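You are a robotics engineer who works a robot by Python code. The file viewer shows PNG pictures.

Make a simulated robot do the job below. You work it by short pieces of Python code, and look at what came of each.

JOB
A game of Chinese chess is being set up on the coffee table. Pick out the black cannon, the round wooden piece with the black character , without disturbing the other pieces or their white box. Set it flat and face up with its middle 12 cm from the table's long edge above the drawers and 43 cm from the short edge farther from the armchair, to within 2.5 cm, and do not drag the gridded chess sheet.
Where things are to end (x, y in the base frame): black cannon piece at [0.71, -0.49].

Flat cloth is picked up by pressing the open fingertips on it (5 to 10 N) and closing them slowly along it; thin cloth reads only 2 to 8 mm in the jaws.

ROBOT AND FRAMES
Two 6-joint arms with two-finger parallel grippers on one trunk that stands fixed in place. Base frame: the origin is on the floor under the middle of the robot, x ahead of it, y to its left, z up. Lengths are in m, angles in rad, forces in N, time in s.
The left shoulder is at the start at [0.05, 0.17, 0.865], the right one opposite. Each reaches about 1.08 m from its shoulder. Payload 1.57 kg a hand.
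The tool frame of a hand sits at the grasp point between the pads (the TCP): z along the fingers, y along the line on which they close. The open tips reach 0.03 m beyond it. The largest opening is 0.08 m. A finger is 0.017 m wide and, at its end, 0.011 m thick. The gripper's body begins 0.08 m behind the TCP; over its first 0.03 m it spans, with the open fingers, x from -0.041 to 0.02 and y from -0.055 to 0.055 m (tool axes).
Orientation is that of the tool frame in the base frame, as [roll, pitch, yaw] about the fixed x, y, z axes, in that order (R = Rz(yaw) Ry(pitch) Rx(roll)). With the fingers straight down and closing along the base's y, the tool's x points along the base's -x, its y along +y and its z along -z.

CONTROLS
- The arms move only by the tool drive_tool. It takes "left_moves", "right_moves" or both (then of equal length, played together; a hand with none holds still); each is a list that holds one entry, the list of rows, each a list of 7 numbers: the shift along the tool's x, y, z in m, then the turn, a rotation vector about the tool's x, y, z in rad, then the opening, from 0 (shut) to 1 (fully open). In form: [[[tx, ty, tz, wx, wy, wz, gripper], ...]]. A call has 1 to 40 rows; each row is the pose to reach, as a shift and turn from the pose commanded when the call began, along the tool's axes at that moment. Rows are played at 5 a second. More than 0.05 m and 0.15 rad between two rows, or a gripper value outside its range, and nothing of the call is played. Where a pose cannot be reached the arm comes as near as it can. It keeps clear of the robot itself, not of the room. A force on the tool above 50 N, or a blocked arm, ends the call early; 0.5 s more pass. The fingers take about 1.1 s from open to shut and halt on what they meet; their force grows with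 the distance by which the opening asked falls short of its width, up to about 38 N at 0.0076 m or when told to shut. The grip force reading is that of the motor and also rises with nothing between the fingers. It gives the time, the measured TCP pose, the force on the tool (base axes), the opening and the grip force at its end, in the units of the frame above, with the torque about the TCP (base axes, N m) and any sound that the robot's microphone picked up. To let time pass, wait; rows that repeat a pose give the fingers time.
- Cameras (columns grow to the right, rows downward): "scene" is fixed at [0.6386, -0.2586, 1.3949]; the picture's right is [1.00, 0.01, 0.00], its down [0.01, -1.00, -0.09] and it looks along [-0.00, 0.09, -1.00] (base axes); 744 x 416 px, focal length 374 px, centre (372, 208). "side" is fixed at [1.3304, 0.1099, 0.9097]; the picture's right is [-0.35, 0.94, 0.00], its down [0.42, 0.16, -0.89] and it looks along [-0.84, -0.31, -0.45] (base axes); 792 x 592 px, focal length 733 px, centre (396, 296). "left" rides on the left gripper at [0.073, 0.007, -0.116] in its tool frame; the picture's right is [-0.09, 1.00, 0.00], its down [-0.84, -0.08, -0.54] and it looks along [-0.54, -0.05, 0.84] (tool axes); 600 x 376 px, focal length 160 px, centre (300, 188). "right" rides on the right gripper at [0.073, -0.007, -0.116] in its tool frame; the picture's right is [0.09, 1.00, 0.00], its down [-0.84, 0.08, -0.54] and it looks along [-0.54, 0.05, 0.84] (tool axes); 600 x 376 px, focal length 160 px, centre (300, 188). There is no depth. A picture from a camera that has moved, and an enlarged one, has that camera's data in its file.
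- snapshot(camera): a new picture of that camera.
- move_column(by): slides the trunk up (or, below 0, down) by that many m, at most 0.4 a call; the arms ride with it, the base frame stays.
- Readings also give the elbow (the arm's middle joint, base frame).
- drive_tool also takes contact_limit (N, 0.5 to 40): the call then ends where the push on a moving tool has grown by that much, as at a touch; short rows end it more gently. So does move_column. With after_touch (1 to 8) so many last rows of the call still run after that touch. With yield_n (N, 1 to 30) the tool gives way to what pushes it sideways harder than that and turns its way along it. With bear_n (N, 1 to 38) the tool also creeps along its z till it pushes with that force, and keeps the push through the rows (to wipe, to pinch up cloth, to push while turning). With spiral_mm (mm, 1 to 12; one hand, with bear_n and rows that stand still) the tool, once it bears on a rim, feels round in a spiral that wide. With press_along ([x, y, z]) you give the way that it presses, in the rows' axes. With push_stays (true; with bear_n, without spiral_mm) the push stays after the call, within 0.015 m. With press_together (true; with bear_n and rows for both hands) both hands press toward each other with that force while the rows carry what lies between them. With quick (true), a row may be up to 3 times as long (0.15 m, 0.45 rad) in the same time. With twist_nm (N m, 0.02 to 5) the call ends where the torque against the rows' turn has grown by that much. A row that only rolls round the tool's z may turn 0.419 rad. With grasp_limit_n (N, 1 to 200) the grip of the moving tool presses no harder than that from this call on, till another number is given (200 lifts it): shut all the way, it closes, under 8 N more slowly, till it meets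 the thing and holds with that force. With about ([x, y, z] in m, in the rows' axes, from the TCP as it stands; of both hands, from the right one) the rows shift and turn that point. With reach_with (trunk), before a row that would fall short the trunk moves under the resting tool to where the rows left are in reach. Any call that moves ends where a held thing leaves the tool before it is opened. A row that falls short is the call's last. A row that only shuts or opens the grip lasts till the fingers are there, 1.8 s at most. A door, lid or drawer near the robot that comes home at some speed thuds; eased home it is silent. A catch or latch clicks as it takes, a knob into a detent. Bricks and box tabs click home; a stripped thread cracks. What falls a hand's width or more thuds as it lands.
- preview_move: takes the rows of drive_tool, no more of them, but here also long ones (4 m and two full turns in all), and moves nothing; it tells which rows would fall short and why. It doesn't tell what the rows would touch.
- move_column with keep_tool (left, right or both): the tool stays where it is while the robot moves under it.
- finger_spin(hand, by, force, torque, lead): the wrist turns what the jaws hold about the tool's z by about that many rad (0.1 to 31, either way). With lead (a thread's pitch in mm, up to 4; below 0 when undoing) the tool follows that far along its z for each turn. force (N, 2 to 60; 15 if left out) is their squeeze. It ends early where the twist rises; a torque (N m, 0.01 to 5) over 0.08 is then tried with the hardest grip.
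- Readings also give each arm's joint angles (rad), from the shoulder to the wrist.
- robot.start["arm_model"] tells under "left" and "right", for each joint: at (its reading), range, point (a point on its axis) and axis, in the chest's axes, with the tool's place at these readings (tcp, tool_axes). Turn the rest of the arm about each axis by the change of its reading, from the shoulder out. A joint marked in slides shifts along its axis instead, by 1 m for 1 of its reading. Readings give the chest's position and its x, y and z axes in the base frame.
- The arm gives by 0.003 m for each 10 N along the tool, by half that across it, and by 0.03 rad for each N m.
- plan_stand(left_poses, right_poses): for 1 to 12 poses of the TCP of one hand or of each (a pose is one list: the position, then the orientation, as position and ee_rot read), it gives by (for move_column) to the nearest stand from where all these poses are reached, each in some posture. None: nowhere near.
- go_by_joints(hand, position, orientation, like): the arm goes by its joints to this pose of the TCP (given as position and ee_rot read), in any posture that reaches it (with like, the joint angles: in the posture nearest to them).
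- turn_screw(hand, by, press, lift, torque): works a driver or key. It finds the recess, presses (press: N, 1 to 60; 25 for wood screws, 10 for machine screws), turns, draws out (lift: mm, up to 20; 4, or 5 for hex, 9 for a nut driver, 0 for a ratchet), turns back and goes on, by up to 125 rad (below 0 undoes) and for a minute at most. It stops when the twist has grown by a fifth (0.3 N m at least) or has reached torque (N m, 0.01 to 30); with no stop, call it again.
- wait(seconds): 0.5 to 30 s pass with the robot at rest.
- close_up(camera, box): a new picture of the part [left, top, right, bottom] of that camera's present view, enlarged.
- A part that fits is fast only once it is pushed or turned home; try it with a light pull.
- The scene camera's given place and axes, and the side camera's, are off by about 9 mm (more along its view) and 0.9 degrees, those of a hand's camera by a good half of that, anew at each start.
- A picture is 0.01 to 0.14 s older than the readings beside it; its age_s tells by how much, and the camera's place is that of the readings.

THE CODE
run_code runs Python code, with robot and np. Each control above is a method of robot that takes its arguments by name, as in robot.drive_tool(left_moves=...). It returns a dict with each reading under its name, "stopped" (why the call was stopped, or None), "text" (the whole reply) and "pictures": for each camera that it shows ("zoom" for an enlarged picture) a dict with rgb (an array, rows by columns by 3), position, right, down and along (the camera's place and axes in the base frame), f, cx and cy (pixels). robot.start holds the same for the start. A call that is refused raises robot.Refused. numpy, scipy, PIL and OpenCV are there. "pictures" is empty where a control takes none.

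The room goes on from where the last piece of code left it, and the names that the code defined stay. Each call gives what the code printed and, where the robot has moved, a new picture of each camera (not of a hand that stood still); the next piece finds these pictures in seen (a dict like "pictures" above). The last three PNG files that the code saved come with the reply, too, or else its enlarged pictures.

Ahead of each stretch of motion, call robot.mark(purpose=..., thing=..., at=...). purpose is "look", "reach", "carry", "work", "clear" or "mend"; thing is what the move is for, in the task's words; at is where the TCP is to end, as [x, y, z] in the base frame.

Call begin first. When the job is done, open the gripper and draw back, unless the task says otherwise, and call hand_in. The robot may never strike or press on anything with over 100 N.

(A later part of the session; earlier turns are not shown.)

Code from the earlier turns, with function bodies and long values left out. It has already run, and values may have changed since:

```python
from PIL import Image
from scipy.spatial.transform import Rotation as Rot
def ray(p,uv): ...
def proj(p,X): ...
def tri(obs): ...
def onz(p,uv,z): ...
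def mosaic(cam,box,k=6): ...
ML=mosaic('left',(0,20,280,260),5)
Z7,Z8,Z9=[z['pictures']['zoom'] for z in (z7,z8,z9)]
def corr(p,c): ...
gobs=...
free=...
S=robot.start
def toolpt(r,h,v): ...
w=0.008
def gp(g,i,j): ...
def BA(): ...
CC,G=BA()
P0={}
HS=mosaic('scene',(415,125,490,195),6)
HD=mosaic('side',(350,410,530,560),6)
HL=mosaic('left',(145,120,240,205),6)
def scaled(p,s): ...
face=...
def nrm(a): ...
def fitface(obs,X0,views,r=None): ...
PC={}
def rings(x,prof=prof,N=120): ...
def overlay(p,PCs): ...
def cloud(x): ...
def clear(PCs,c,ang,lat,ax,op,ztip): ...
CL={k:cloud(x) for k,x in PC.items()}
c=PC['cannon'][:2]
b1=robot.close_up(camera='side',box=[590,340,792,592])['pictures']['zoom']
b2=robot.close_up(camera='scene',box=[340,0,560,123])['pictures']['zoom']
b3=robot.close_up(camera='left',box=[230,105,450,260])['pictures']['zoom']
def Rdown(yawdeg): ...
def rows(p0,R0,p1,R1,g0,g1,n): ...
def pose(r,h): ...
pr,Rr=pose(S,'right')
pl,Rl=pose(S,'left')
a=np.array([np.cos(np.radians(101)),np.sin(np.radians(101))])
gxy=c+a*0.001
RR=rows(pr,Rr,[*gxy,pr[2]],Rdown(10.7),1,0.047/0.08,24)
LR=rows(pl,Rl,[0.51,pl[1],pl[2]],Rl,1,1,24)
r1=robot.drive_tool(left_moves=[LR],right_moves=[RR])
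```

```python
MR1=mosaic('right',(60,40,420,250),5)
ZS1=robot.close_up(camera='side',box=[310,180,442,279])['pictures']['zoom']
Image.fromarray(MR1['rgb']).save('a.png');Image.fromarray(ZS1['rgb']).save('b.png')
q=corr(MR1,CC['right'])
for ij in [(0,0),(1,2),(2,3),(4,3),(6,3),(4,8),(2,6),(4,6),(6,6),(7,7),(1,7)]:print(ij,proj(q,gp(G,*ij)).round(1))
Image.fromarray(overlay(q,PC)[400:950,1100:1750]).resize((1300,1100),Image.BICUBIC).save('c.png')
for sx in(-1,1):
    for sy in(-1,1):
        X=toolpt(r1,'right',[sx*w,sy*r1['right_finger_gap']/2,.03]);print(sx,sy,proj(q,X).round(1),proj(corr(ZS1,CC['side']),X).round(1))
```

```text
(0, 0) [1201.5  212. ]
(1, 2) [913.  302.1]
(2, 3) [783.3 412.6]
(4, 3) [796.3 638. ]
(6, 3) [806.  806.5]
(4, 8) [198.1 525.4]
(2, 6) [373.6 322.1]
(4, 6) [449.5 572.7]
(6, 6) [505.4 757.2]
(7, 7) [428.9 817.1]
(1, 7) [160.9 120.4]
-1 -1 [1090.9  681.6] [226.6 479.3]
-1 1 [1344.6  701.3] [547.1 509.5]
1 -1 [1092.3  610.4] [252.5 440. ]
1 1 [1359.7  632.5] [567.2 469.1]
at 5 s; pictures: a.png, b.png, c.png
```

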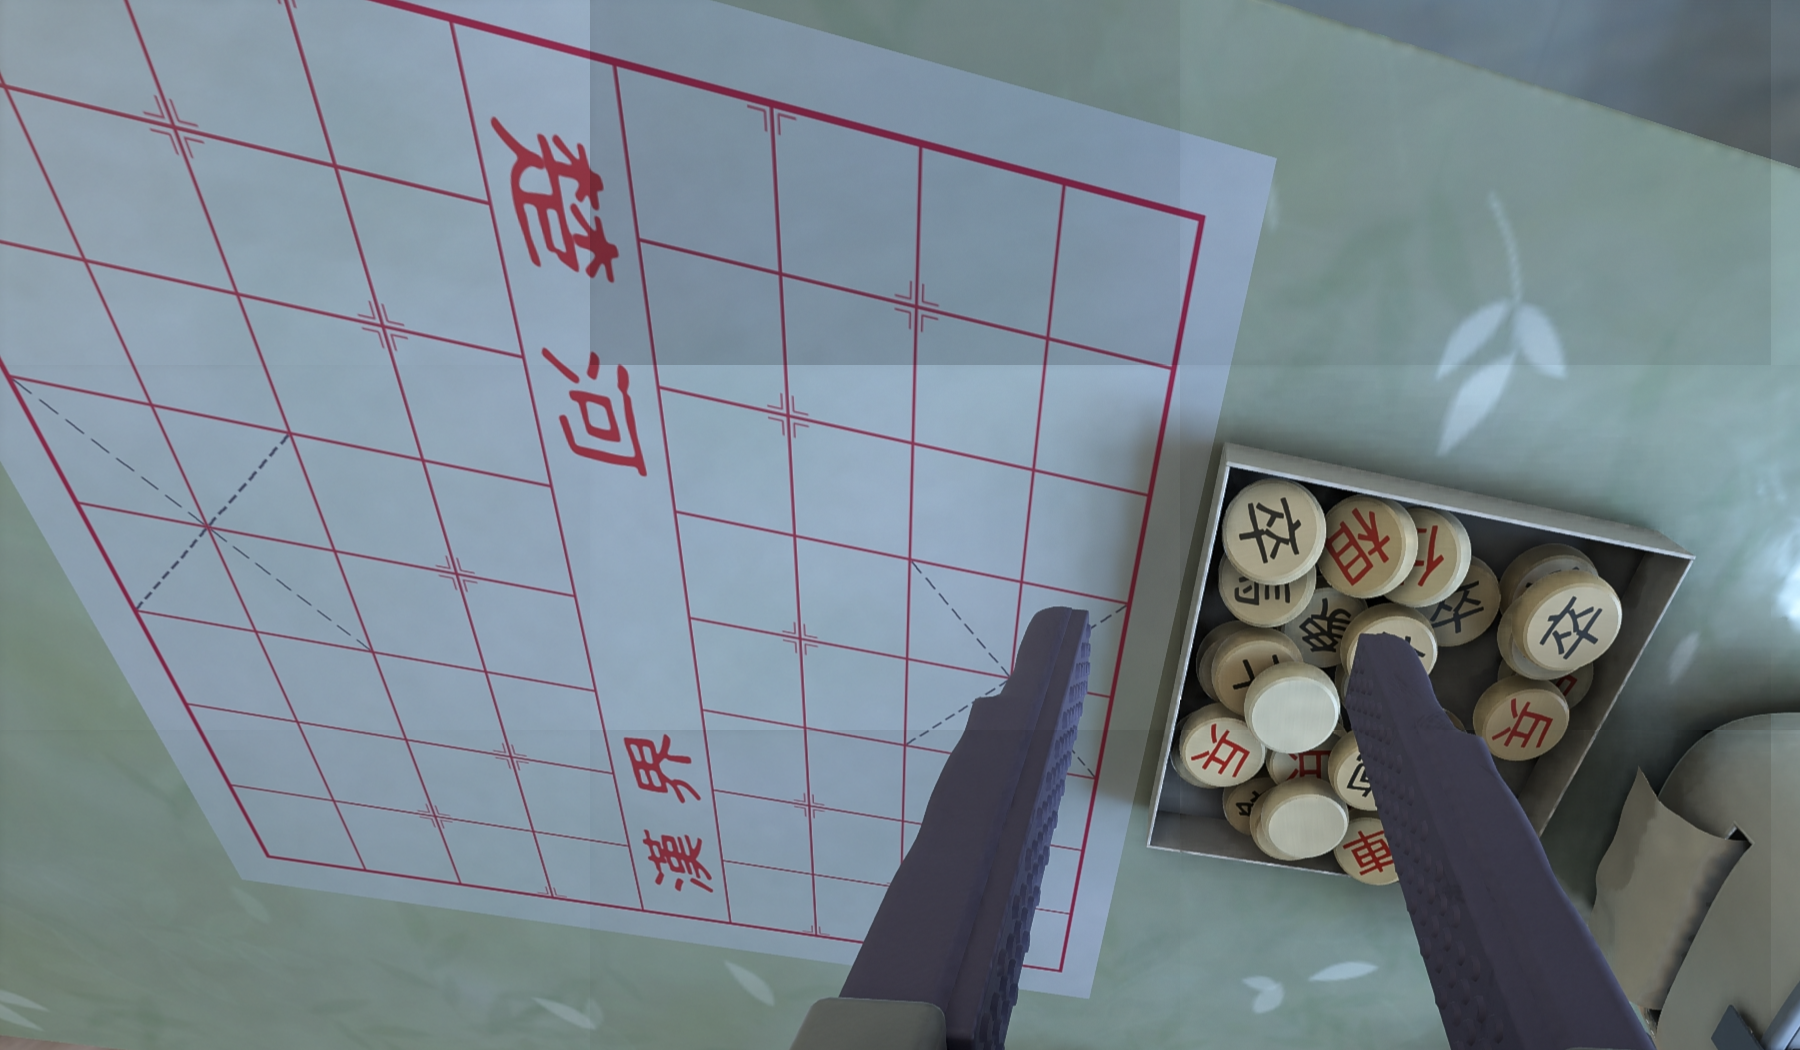

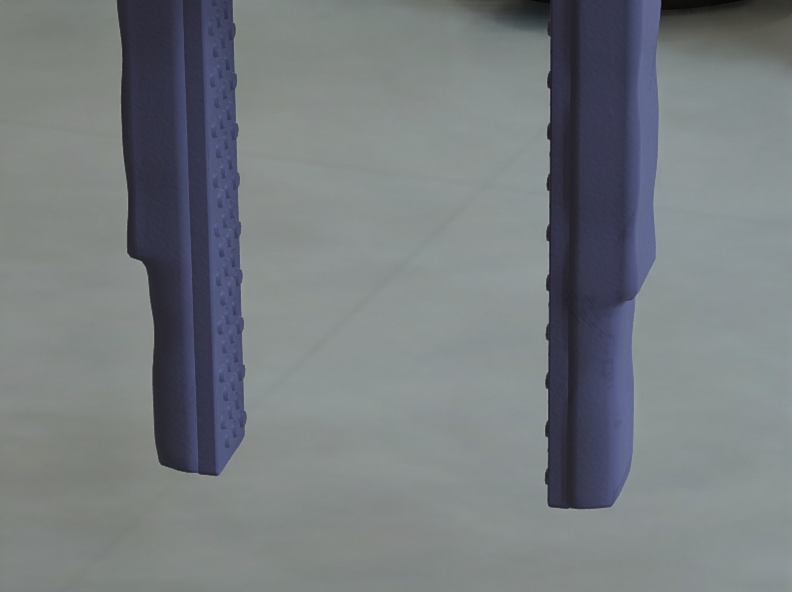

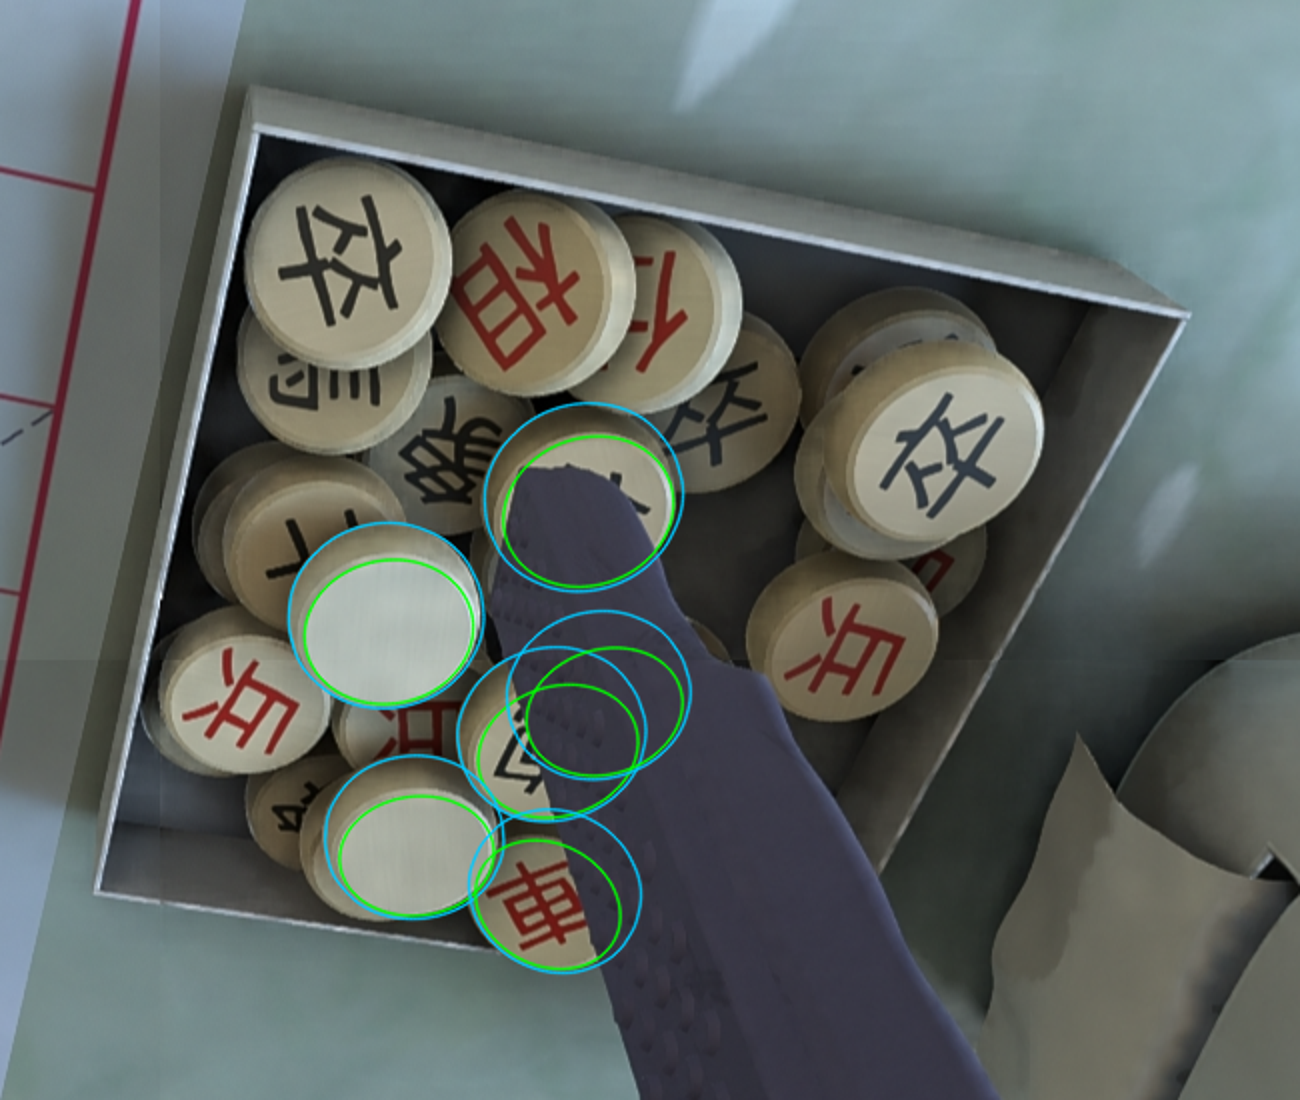

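```python
gobs.append(('right',MR1,{(0,0):(1202,217),(1,2):(916,306),(2,3):(788,415),(4,3):(800,638),(6,3):(809,805),(4,8):(208,526),(2,6):(383,326),(4,6):(457,573),(6,6):(511,756),(7,7):(435,816),(1,7):(174,127),(8,0):(1061,970),(8,9):(269,856)}))
free[0].append(('right',MR1,(1695,557)));free[2].append(('right',MR1,(1147,847)));free[3].append(('right',MR1,(1227,463)))
e=.0407;g1=r1['right_finger_gap']/2+.0007
known=[('side',Z7,(251,533),toolpt(S,'right',[-w,-e,.03])),('side',Z7,(287,519),toolpt(S,'right',[w,-e,.03])),('side',Z7,(548,567),toolpt(S,'right',[-w,e,.03])),
('side',Z8,(183,444),toolpt(S,'left',[-w,-e,.03])),('side',Z8,(672,528),toolpt(S,'left',[-w,e,.03])),('side',Z8,(667,484),toolpt(S,'left',[w,e,.03])),
('right',Z9,(193,64),toolpt(S,'right',[w,-e,.03])),('right',Z9,(195,105),toolpt(S,'right',[-w,-e,.03])),('right',Z9,(434,84),toolpt(S,'right',[w,e,.03])),('right',Z9,(424,123),toolpt(S,'right',[-w,e,.03])),
('left',ML,(1273,760),toolpt(S,'left',[w,-e,.03])),
('side',ZS1,(218,476),toolpt(r1,'right',[-w,-g1,.03])),('side',ZS1,(245,436),toolpt(r1,'right',[w,-g1,.03])),('side',ZS1,(548,508),toolpt(r1,'right',[-w,g1,.03])),
('right',MR1,(1089,610),toolpt(r1,'right',[w,-g1,.03])),('right',MR1,(1362,633),toolpt(r1,'right',[w,g1,.03]))]
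CC,G=BA()
V=[corr(scaled(HS,2),CC['scene']),corr(HD,CC['side']),corr(scaled(HL,2),CC['left'])]
for k in face:
    if k=='under':continue
    x,er=fitface(face[k],P0[k],V);PC[k]=x;print(k,x.round(4),round(er,2))
CL={k:cloud(x) for k,x in PC.items()};c=PC['cannon'][:2];gxy=c+a*0.001
for deg in (100,101,102):print(deg,{k:round(float(v)*1e3,1) for k,v in clear(CL,c,np.radians(deg),0,.001,.047,0.465).items()})
pr,Rr=pose(r1,'right');pl,Rl=pose(r1,'left')
RR=rows(pr,Rr,[*gxy,pr[2]],Rdown(10.7),0.0534/.08,0.047/0.08,12);LR=rows(pl,Rl,[0.51,pl[1],pl[2]],Rl,1,1,12)
print(robot.preview_move(left_moves=[LR],right_moves=[RR])['text'])
# where does the commanded pose stand? probe the reach limit along the arm in preview
d=pr[:2]-np.array([0.051,-0.1705]);L=np.linalg.norm(d);d/=L
print(L,'expected shortfall',0.3-(0.4887-0.28))
print(robot.preview_move(right_moves=[[[*map(float,Rr.inv().apply([*(d*0.3*i/30),0])),0,0,0,.6] for i in range(1,31)]])['text'])
```

```text
scene grid rms 0.44
side grid rms 0.51
left grid rms 0.84
right grid rms 0.77
right grid rms 0.35
free [0.7199 0.0592 0.4607] [[0.1, 0.4], [-0.3, 0.2], [-0.0, 0.4], [0.8, -0.4]]
free [0.9069 0.0662 0.4612] [[-0.3, -0.8], [-0.4, 0.1]]
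free [ 0.9141 -0.1212  0.4607] [[0.0, -0.5], [0.1, 0.7], [-1.2, 0.3], [0.5, -0.3]]
free [ 0.7268 -0.1282  0.4609] [[2.0, -0.1], [-1.4, -1.5], [1.0, -0.8], [0.6, -0.6]]
known mm side [0.5 0.1]
known mm side [-0.  -0.6]
known mm side [-0.2 -0.1]
known mm side [-0.1  0. ]
known mm side [0.4 0.1]
known mm side [ 0.1 -0.3]
known mm right [-0.  -0.4]
known mm right [-0.3  0.1]
known mm right [-0.4 -0.3]
known mm right [-0.7  0.1]
known mm left [-0.3 -0.1]
known mm side [0.4 0.3]
known mm side [0.3 0.5]
known mm side [0.3 0.2]
known mm right [0.2 0.1]
known mm right [-0.4  0. ]
grid [ 0.6557 -0.1545  0.4305  0.0115  0.0492  0.0479] [0.0004 0.0003 0.0004 0.0009 0.0001 0.0001]
scene [-0.0043 -0.0003  0.0099  0.01   -0.0035  0.0262]
side [-0.0022 -0.0004 -0.0048 -0.009   0.0031 -0.0001]
left [-0.0005 -0.0089  0.0073  0.0013  0.0045 -0.0017]
right [-0.005  -0.0004 -0.0033 -0.0048  0.0025  0.0015]
cannon [ 0.8388 -0.032   0.4751 -0.038   0.0278  0.0177] 0.4
blank1 [ 0.8177 -0.0771  0.4756 -0.0057 -0.0027  0.0175] 0.28
blank2 [ 0.8735 -0.0536  0.4757  0.0028 -0.0246  0.0177] 0.51
zu [ 0.7884 -0.041   0.4608  0.0022 -0.0335  0.0177] 0.46
ju [ 0.8866 -0.016   0.4678 -0.031  -0.505   0.0173] 0.36
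100 {'cannon': 2.2, 'blank1': 1.3, 'blank2': 1.7, 'zu': 29.6, 'ju': 24.4, 'under': 4.5}
101 {'cannon': 2.2, 'blank1': 1.8, 'blank2': 1.3, 'zu': 29.9, 'ju': 24.8, 'under': 4.5}
102 {'cannon': 2.2, 'blank1': 2.3, 'blank2': 0.8, 'zu': 29.5, 'ju': 25.3, 'under': 4.5}
right hand would fall short: row 2, 3, 4, 5, 6, 7, 8, 9, 10, 11, 12 (row 2: the arm can't take that pose from this posture; short by 0.008 m and 0.0 rad; no clear posture reaches the last pose from here; with reach_with the robot looks for a place from which the rows are in reach)
0.6795970865152381 expected shortfall 0.09129999999999999
right hand would fall short: row 2, 3, 4, 5, 6, 7, 8, 9, 10, 11, 12, 13, 14, 15, 16, 17, 18, 19, 20, 21, 22, 23, 24, 25, 26, 27, 28, 29, 30 (row 2: the arm can't take that pose from this posture; short by 0.011 m and 0.0 rad; no clear posture reaches the last pose from here; with reach_with the robot looks for a place from which the rows are in reach)
at 5 s; pictures: scene, side
```

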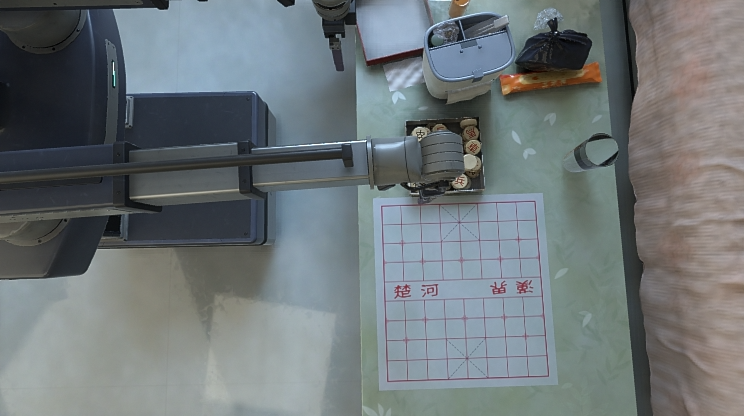

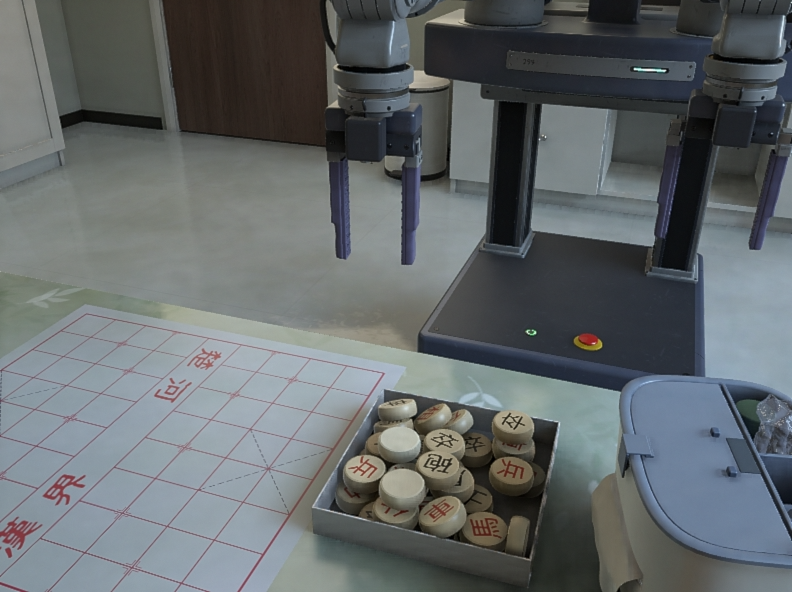

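```python
def pv(dv,n=5,yaw=0,g=.667,left=None):
    rr=[[*map(float,Rr.inv().apply(np.array(dv)*i/n)),0,0,yaw*i/n,g] for i in range(1,n+1)]
    kw={}
    if left is not None: kw['left_moves']=[[[*map(float,Rl.inv().apply(np.array(left)*i/n)),0,0,0,1] for i in range(1,n+1)]]
    return robot.preview_move(right_moves=[rr],**kw)['text']
for dv in ([0,0,0],[.05,0,0],[-.05,0,0],[0,.05,0],[0,-.05,0],[.05,-.05,0],[.109,.103,0],[.05,0,.002],[.05,0,-.002]):
    for n in (1,5):print(dv,n,pv(dv,n))
print('yaw',pv([0,0,0],yaw=.2))
print(robot.plan_stand(right_poses=[[.8386,-.031,.644,np.pi,0,-np.pi+.187]])['text'])
print(robot.plan_stand(right_poses=[[.8386,-.031,.494,np.pi,0,-np.pi+.187]])['text'])
print(robot.plan_stand(right_poses=[[.71,-.49,.644,np.pi,0,-np.pi+.187]])['text'])
print(robot.plan_stand(left_poses=[[.8386,-.031,.644,np.pi,0,-np.pi+.187]])['text'])
```

```text
[0, 0, 0] 1 every row is in reach
[0, 0, 0] 5 every row is in reach
[0.05, 0, 0] 1 right hand would fall short: row 1 (row 1: the arm can't take that pose from this posture; short by 0.013 m and 0.0 rad; no clear posture reaches the last pose from here; with reach_with the robot looks for a place from which the rows are in reach)
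[0.05, 0, 0] 5 right hand would fall short: row 2, 3, 4, 5 (row 2: the arm can't take that pose from this posture; short by 0.011 m and 0.0 rad; no clear posture reaches the last pose from here; with reach_with the robot looks for a place from which the rows are in reach)
[-0.05, 0, 0] 1 right hand would fall short: row 1 (row 1: the arm can't take that pose from this posture; short by 0.013 m and 0.0 rad; no clear posture reaches the last pose from here; with reach_with the robot looks for a place from which the rows are in reach)
[-0.05, 0, 0] 5 right hand would fall short: row 2, 3, 4, 5 (row 2: the arm can't take that pose from this posture; short by 0.01 m and 0.0 rad; no clear posture reaches the last pose from here; with reach_with the robot looks for a place from which the rows are in reach)
[0, 0.05, 0] 1 right hand would fall short: row 1 (row 1: the arm can't take that pose from this posture; short by 0.013 m and 0.0 rad; no clear posture reaches the last pose from here; with reach_with the robot looks for a place from which the rows are in reach)
[0, 0.05, 0] 5 right hand would fall short: row 2, 3, 4, 5 (row 2: the arm can't take that pose from this posture; short by 0.01 m and 0.0 rad; no clear posture reaches the last pose from here; with reach_with the robot looks for a place from which the rows are in reach)
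[0, -0.05, 0] 1 right hand would fall short: row 1 (row 1: the arm can't take that pose from this posture; short by 0.013 m and 0.0 rad; no clear posture reaches the last pose from here; with reach_with the robot looks for a place from which the rows are in reach)
[0, -0.05, 0] 5 right hand would fall short: row 2, 3, 4, 5 (row 2: the arm can't take that pose from this posture; short by 0.011 m and 0.0 rad; no clear posture reaches the last pose from here; with reach_with the robot looks for a place from which the rows are in reach)
[0.05, -0.05, 0] 1 right hand would fall short: row 1 (row 1: the arm can't take that pose from this posture; short by 0.048 m and 0.0 rad; no clear posture reaches the last pose from here; with reach_with the robot looks for a place from which the rows are in reach)
[0.05, -0.05, 0] 5 right hand would fall short: row 2, 3, 4, 5 (row 2: the arm can't take that pose from this posture; short by 0.015 m and 0.0 rad; no clear posture reaches the last pose from here; with reach_with the robot looks for a place from which the rows are in reach)
[0.109, 0.103, 0] 1 right hand would fall short: row 1 (row 1: the arm can't take that pose from this posture; short by 0.112 m and 0.0 rad; no clear posture reaches the last pose from here; with reach_with the robot looks for a place from which the rows are in reach)
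[0.109, 0.103, 0] 5 right hand would fall short: row 1, 2, 3, 4 (row 1: the arm can't take that pose from this posture; short by 0.01 m and 0.0 rad; no clear posture reaches the last pose from here; with reach_with the robot looks for a place from which the rows are in reach)
[0.05, 0, 0.002] 1 right hand would fall short: row 1 (row 1: the arm can't take that pose from this posture; short by 0.041 m and 0.0 rad; no clear posture reaches the last pose from here; it does with the tool turned by [-0.262, -0.035, 0.0] rad about the base axes; with reach_with the robot looks for a place from which the rows are in reach)
[0.05, 0, 0.002] 5 right hand would fall short: row 1, 2, 3, 4, 5 (row 1: the arm can't take that pose from this posture; short by 0.008 m and 0.0 rad; no clear posture reaches the last pose from here; it does with the tool turned by [-0.262, -0.035, 0.0] rad about the base axes; with reach_with the robot looks for a place from which the rows are in reach)
[0.05, 0, -0.002] 1 every row is in reach
[0.05, 0, -0.002] 5 every row is in reach
yaw right hand would fall short: row 2, 3, 4, 5 (row 2: the arm can't take that pose from this posture; short by 0.003 m and 0.035 rad; no clear posture reaches the last pose from here; with reach_with the robot looks for a place from which the rows are in reach)
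by: 0.0
by: None
by: 0.0
by: None
at 5 s; pictures: scene, side
```

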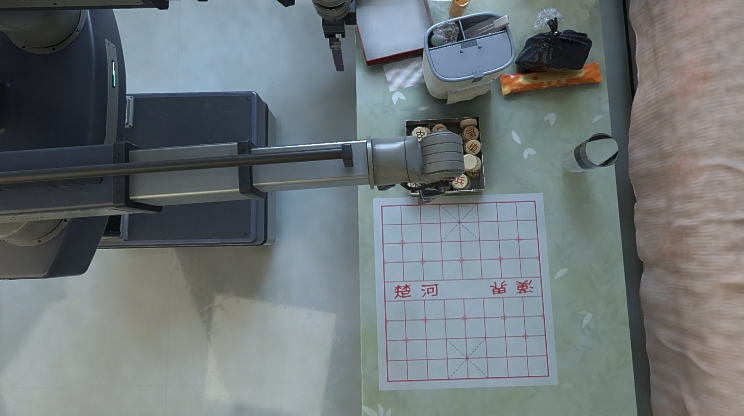

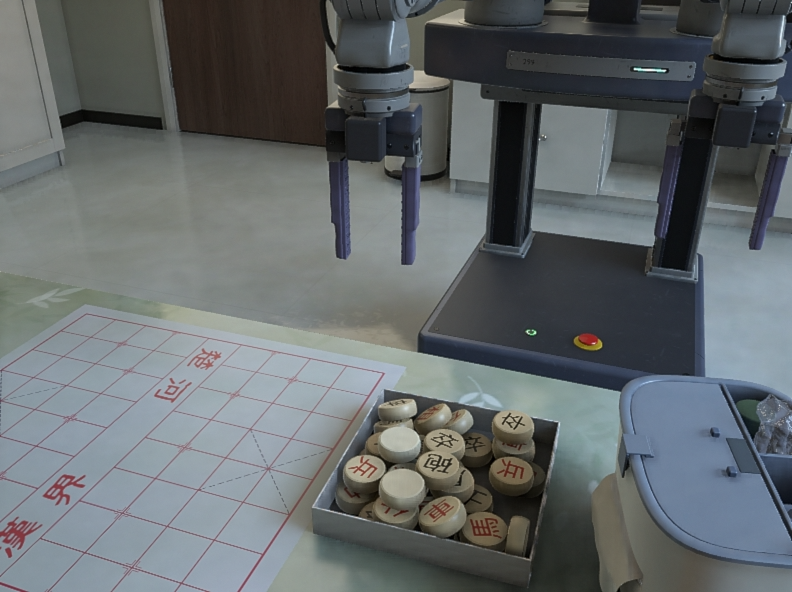

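```python
def ok(**kw): return robot.preview_move(**kw)['text'].startswith('every row')
def zband(h,row,n=1,rng=np.arange(-.004,.00401,.00025)):
    good=[]
    for dz in rng:
        rr=[[row[0]*i/n,row[1]*i/n,float(dz),*[v*i/n for v in row[3:6]],row[6]] for i in range(1,n+1)]
        if ok(**{h+'_moves':[rr]}):good.append(round(float(dz),5))
    return good
for i in (1,5,11):
    print(np.round(RR[i],4),zband('right',RR[i]))
    print(np.round(LR[i],4),zband('left',LR[i]))
```

```text
[-0.009   0.0064 -0.     -0.     -0.     -0.0036  0.6616] [0.0, 0.00025, 0.0005, 0.00075, 0.001, 0.00125, 0.0015, 0.00175, 0.002, 0.00225, 0.0025, 0.00275, 0.003, 0.00325, 0.0035, 0.00375, 0.004]
[0.0043 0.     0.     0.     0.     0.     1.    ] [-0.00075, -0.0005, -0.00025, 0.0, 0.00025, 0.0005, 0.00075, 0.001, 0.00125, 0.0015, 0.00175, 0.002, 0.00225, 0.0025, 0.00275, 0.003, 0.00325, 0.0035, 0.00375, 0.004]
[-6.110e-02  4.340e-02 -0.000e+00 -3.000e-04 -0.000e+00 -2.460e-02
  6.275e-01] [0.00125, 0.0015, 0.00175, 0.002, 0.00225, 0.0025, 0.00275, 0.003, 0.00325, 0.0035, 0.00375, 0.004]
[2.89e-02 0.00e+00 1.00e-04 0.00e+00 0.00e+00 0.00e+00 1.00e+00] [-0.0005, -0.00025, 0.0, 0.00025, 0.0005, 0.00075, 0.001, 0.00125, 0.0015, 0.00175, 0.002, 0.00225, 0.0025, 0.00275, 0.003, 0.00325, 0.0035, 0.00375, 0.004]
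[-1.221e-01  8.670e-02 -1.000e-04 -6.000e-04 -0.000e+00 -4.920e-02
  5.875e-01] [0.00225, 0.0025, 0.00275, 0.003, 0.00325, 0.0035, 0.00375, 0.004]
[5.79e-02 1.00e-04 1.00e-04 0.00e+00 0.00e+00 0.00e+00 1.00e+00] [-0.00025, 0.0, 0.00025, 0.0005, 0.00075, 0.001, 0.00125, 0.0015, 0.00175, 0.002, 0.00225, 0.0025, 0.00275, 0.003, 0.00325, 0.0035, 0.00375, 0.004]
at 5 s; pictures: scene, side
```

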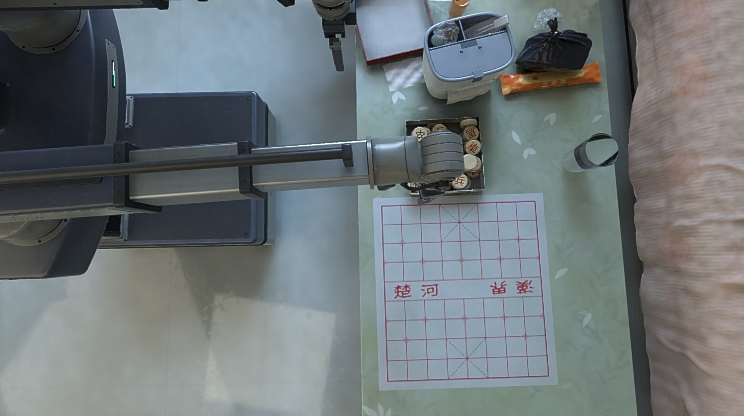

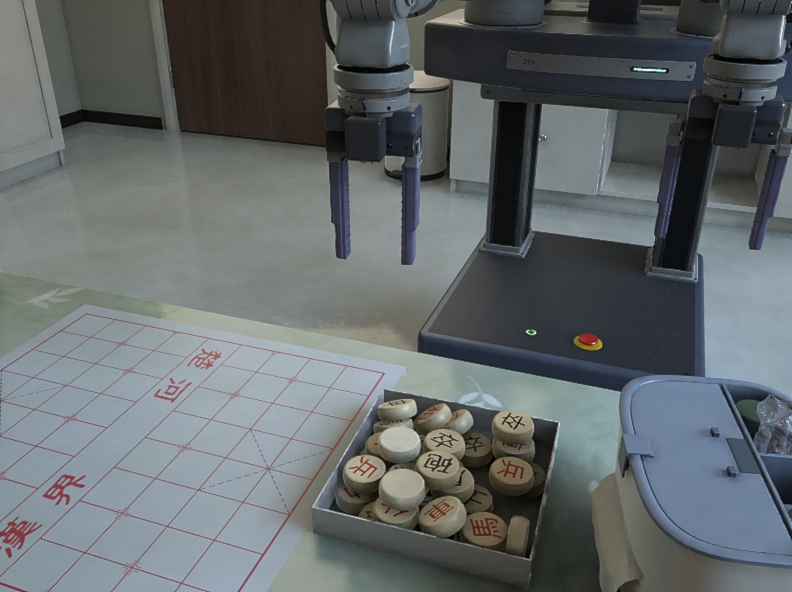

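```python
rng=np.arange(-.006,.02001,.0005)
for h,rs in (('right',[[0,0,0,0,0,0,.66],[.1,0,0,0,0,0,.66],[-.1,0,0,0,0,0,.66],[0,.1,0,0,0,0,.66],[0,-.1,0,0,0,0,.66],RR[11]]),('left',[LR[11]])):
    for row in rs:
        b=zband(h,row,1,rng);print(h,np.round(row,3),(min(b),max(b),len(b)) if b else None)
for dz in(.002,.003,.004):
    print(dz,robot.preview_move(right_moves=[[[r[0],r[1],dz,*r[3:]] for r in RR]],left_moves=[LR])['text'])
```

```text
right [0.   0.   0.   0.   0.   0.   0.66] (-0.0005, 0.005, 12)
right [0.1  0.   0.   0.   0.   0.   0.66] (0.002, 0.0055, 8)
right [-0.1   0.    0.    0.    0.    0.    0.66] (0.002, 0.0055, 8)
right [0.   0.1  0.   0.   0.   0.   0.66] (0.002, 0.0055, 8)
right [ 0.   -0.1   0.    0.    0.    0.    0.66] (0.002, 0.0055, 8)
right [-0.122  0.087 -0.    -0.001 -0.    -0.049  0.588] (0.0025, 0.0055, 7)
left [0.058 0.    0.    0.    0.    0.    1.   ] (0.0, 0.0045, 10)
0.002 right hand would fall short: row 5, 6, 7, 8, 9, 10, 11, 12 (row 5: the arm can't take that pose from this posture; short by 0.018 m and 0.0 rad; no clear posture reaches the last pose from here; with reach_with the robot looks for a place from which the rows are in reach)
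0.003 right hand would fall short: row 8, 9, 10, 11, 12 (row 8: the arm can't take that pose from this posture; short by 0.018 m and 0.0 rad; no clear posture reaches the last pose from here; with reach_with the robot looks for a place from which the rows are in reach)
0.004 every row is in reach
at 5 s; pictures: scene, side
```

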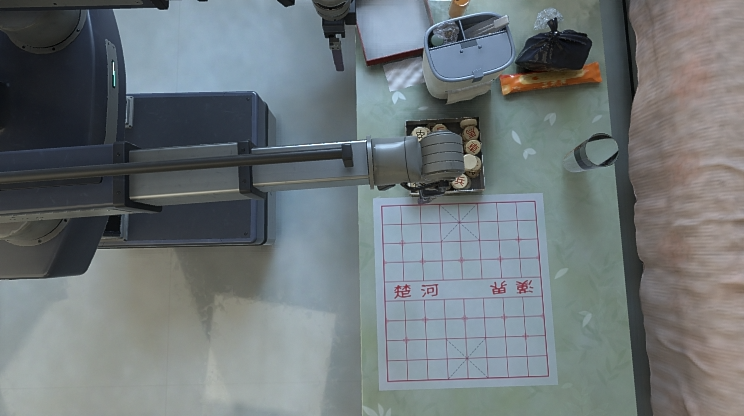

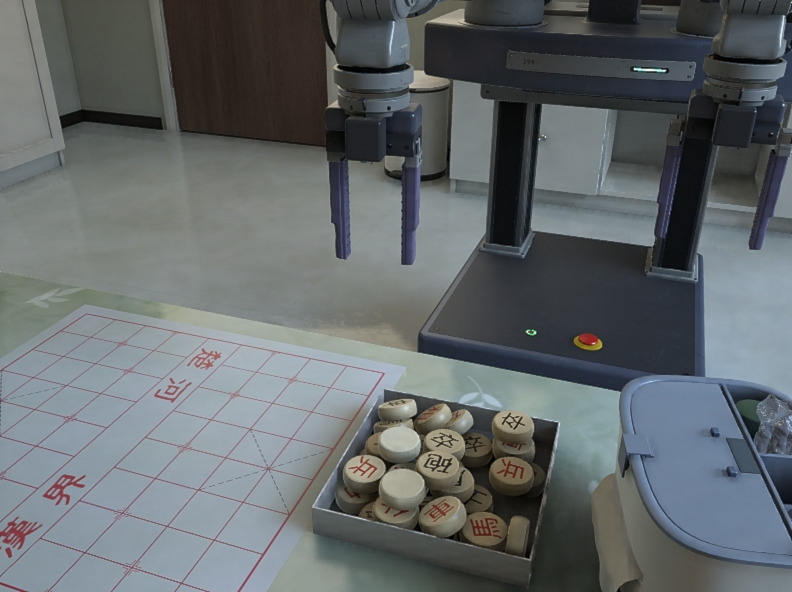

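```python
def setz(rs,dz): return [[r[0],r[1],float(dz),*r[3:]] for r in rs]
def bestz(h,rs,rng=np.arange(-.005,.00801,.0005)):
    good=[float(dz) for dz in rng if ok(**{h+'_moves':[setz(rs,dz)]})]
    print(h,'band',np.round(good,4));return setz(rs,np.median(good))
RR2=bestz('right',RR);LR2=bestz('left',LR)
assert ok(left_moves=[LR2],right_moves=[RR2])
r2=robot.drive_tool(left_moves=[LR2],right_moves=[RR2]);print(r2['text'],gxy)
```

```text
right band [0.0035 0.004  0.0045 0.005 ]
left band [-0.0005 -0.      0.0005  0.001   0.0015  0.002   0.0025  0.003 ]
time_s: 7.5
left_position: [0.5114, 0.1711, 0.6451]
left_ee_rot: [3.142, -0.002, -3.14]
left_ft_force: [-0.4, 0.2, 0.0]
left_wrist_torque: [-0.02, -0.01, -0.05]
left_finger_gap: 0.08
left_gripper_force: 0.1
left_joint angles: [0.0, 0.0, 0.019, 0.042, 0.0, -1.571, 0.0]
left_elbow: [0.4104, 0.1692, 0.8631]
right_position: [0.8426, -0.0344, 0.6433]
right_ee_rot: [3.138, 0.004, -2.956]
right_ft_force: [-0.4, -0.2, -0.4]
right_wrist_torque: [-0.01, 0.0, 0.01]
right_finger_gap: 0.0469
right_gripper_force: 0.0
right_joint angles: [-0.169, 0.0, 0.201, 0.201, 0.003, -1.567, -0.017]
right_elbow: [0.7448, -0.0523, 0.8645]
left joints allow a turn about the tool's z of: [2.967, -2.967]
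right joints allow a turn about the tool's z of: [2.967, -2.967]
trunk travel left (down, up): [-0.37, 0.6]
chest position: [0.0012, -0.0006, 0.8652]
chest axes: [[1.0, 0.0, -0.0006], [0.0, 1.0, -0.0002], [0.0006, 0.0002, 1.0]] [ 0.83865772 -0.03102862]
at 7 s; pictures: scene, right, left, side
```

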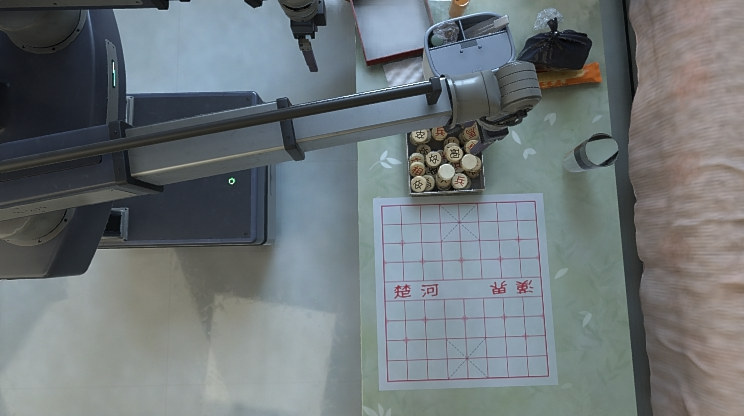

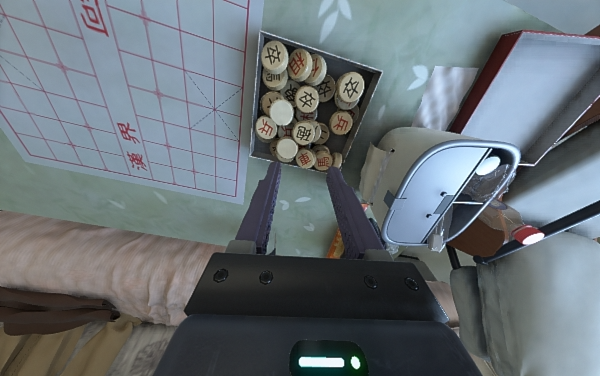

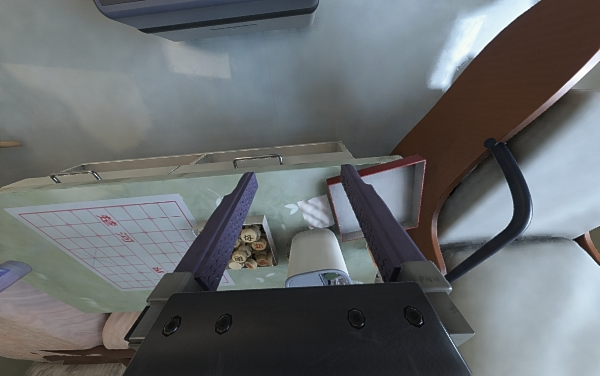

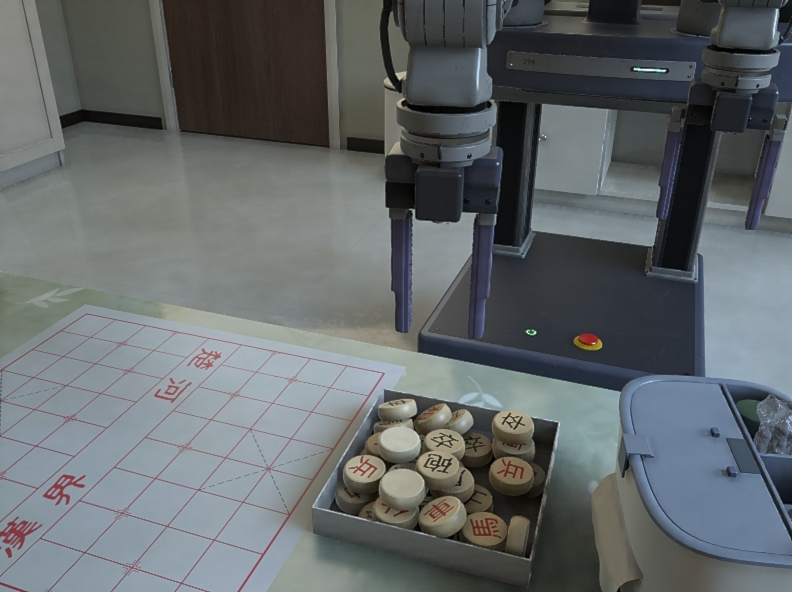

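```python
MR2=mosaic('right',(110,10,400,205),6)
Image.fromarray(MR2['rgb']).save('a.png')
q=corr(MR2,CC['right'])
for ij in [(2,3),(4,3),(6,3),(4,1),(7,2),(8,0)]:print(ij,proj(q,gp(G,*ij)).round(1))
def crop(p,l,t,r,b):
    q=dict(p);q['rgb']=p['rgb'][t:b,l:r].copy();q['cx']=p['cx']-l;q['cy']=p['cy']-t;return q
HR2=scaled(crop(MR2,850,420,1400,1000),2)
Image.fromarray(HR2['rgb']).save('b.png')
Image.fromarray(overlay(corr(HR2,CC['right']),PC)).save('c.png')
```

```text
(2, 3) [208.1  50.7]
(4, 3) [290.7 502.4]
(6, 3) [348.  815.2]
(4, 1) [627.5 595.6]
(7, 2) [505.2 967.4]
(8, 0) [ 753.4 1118.3]
at 7 s; pictures: a.png, b.png, c.png
```

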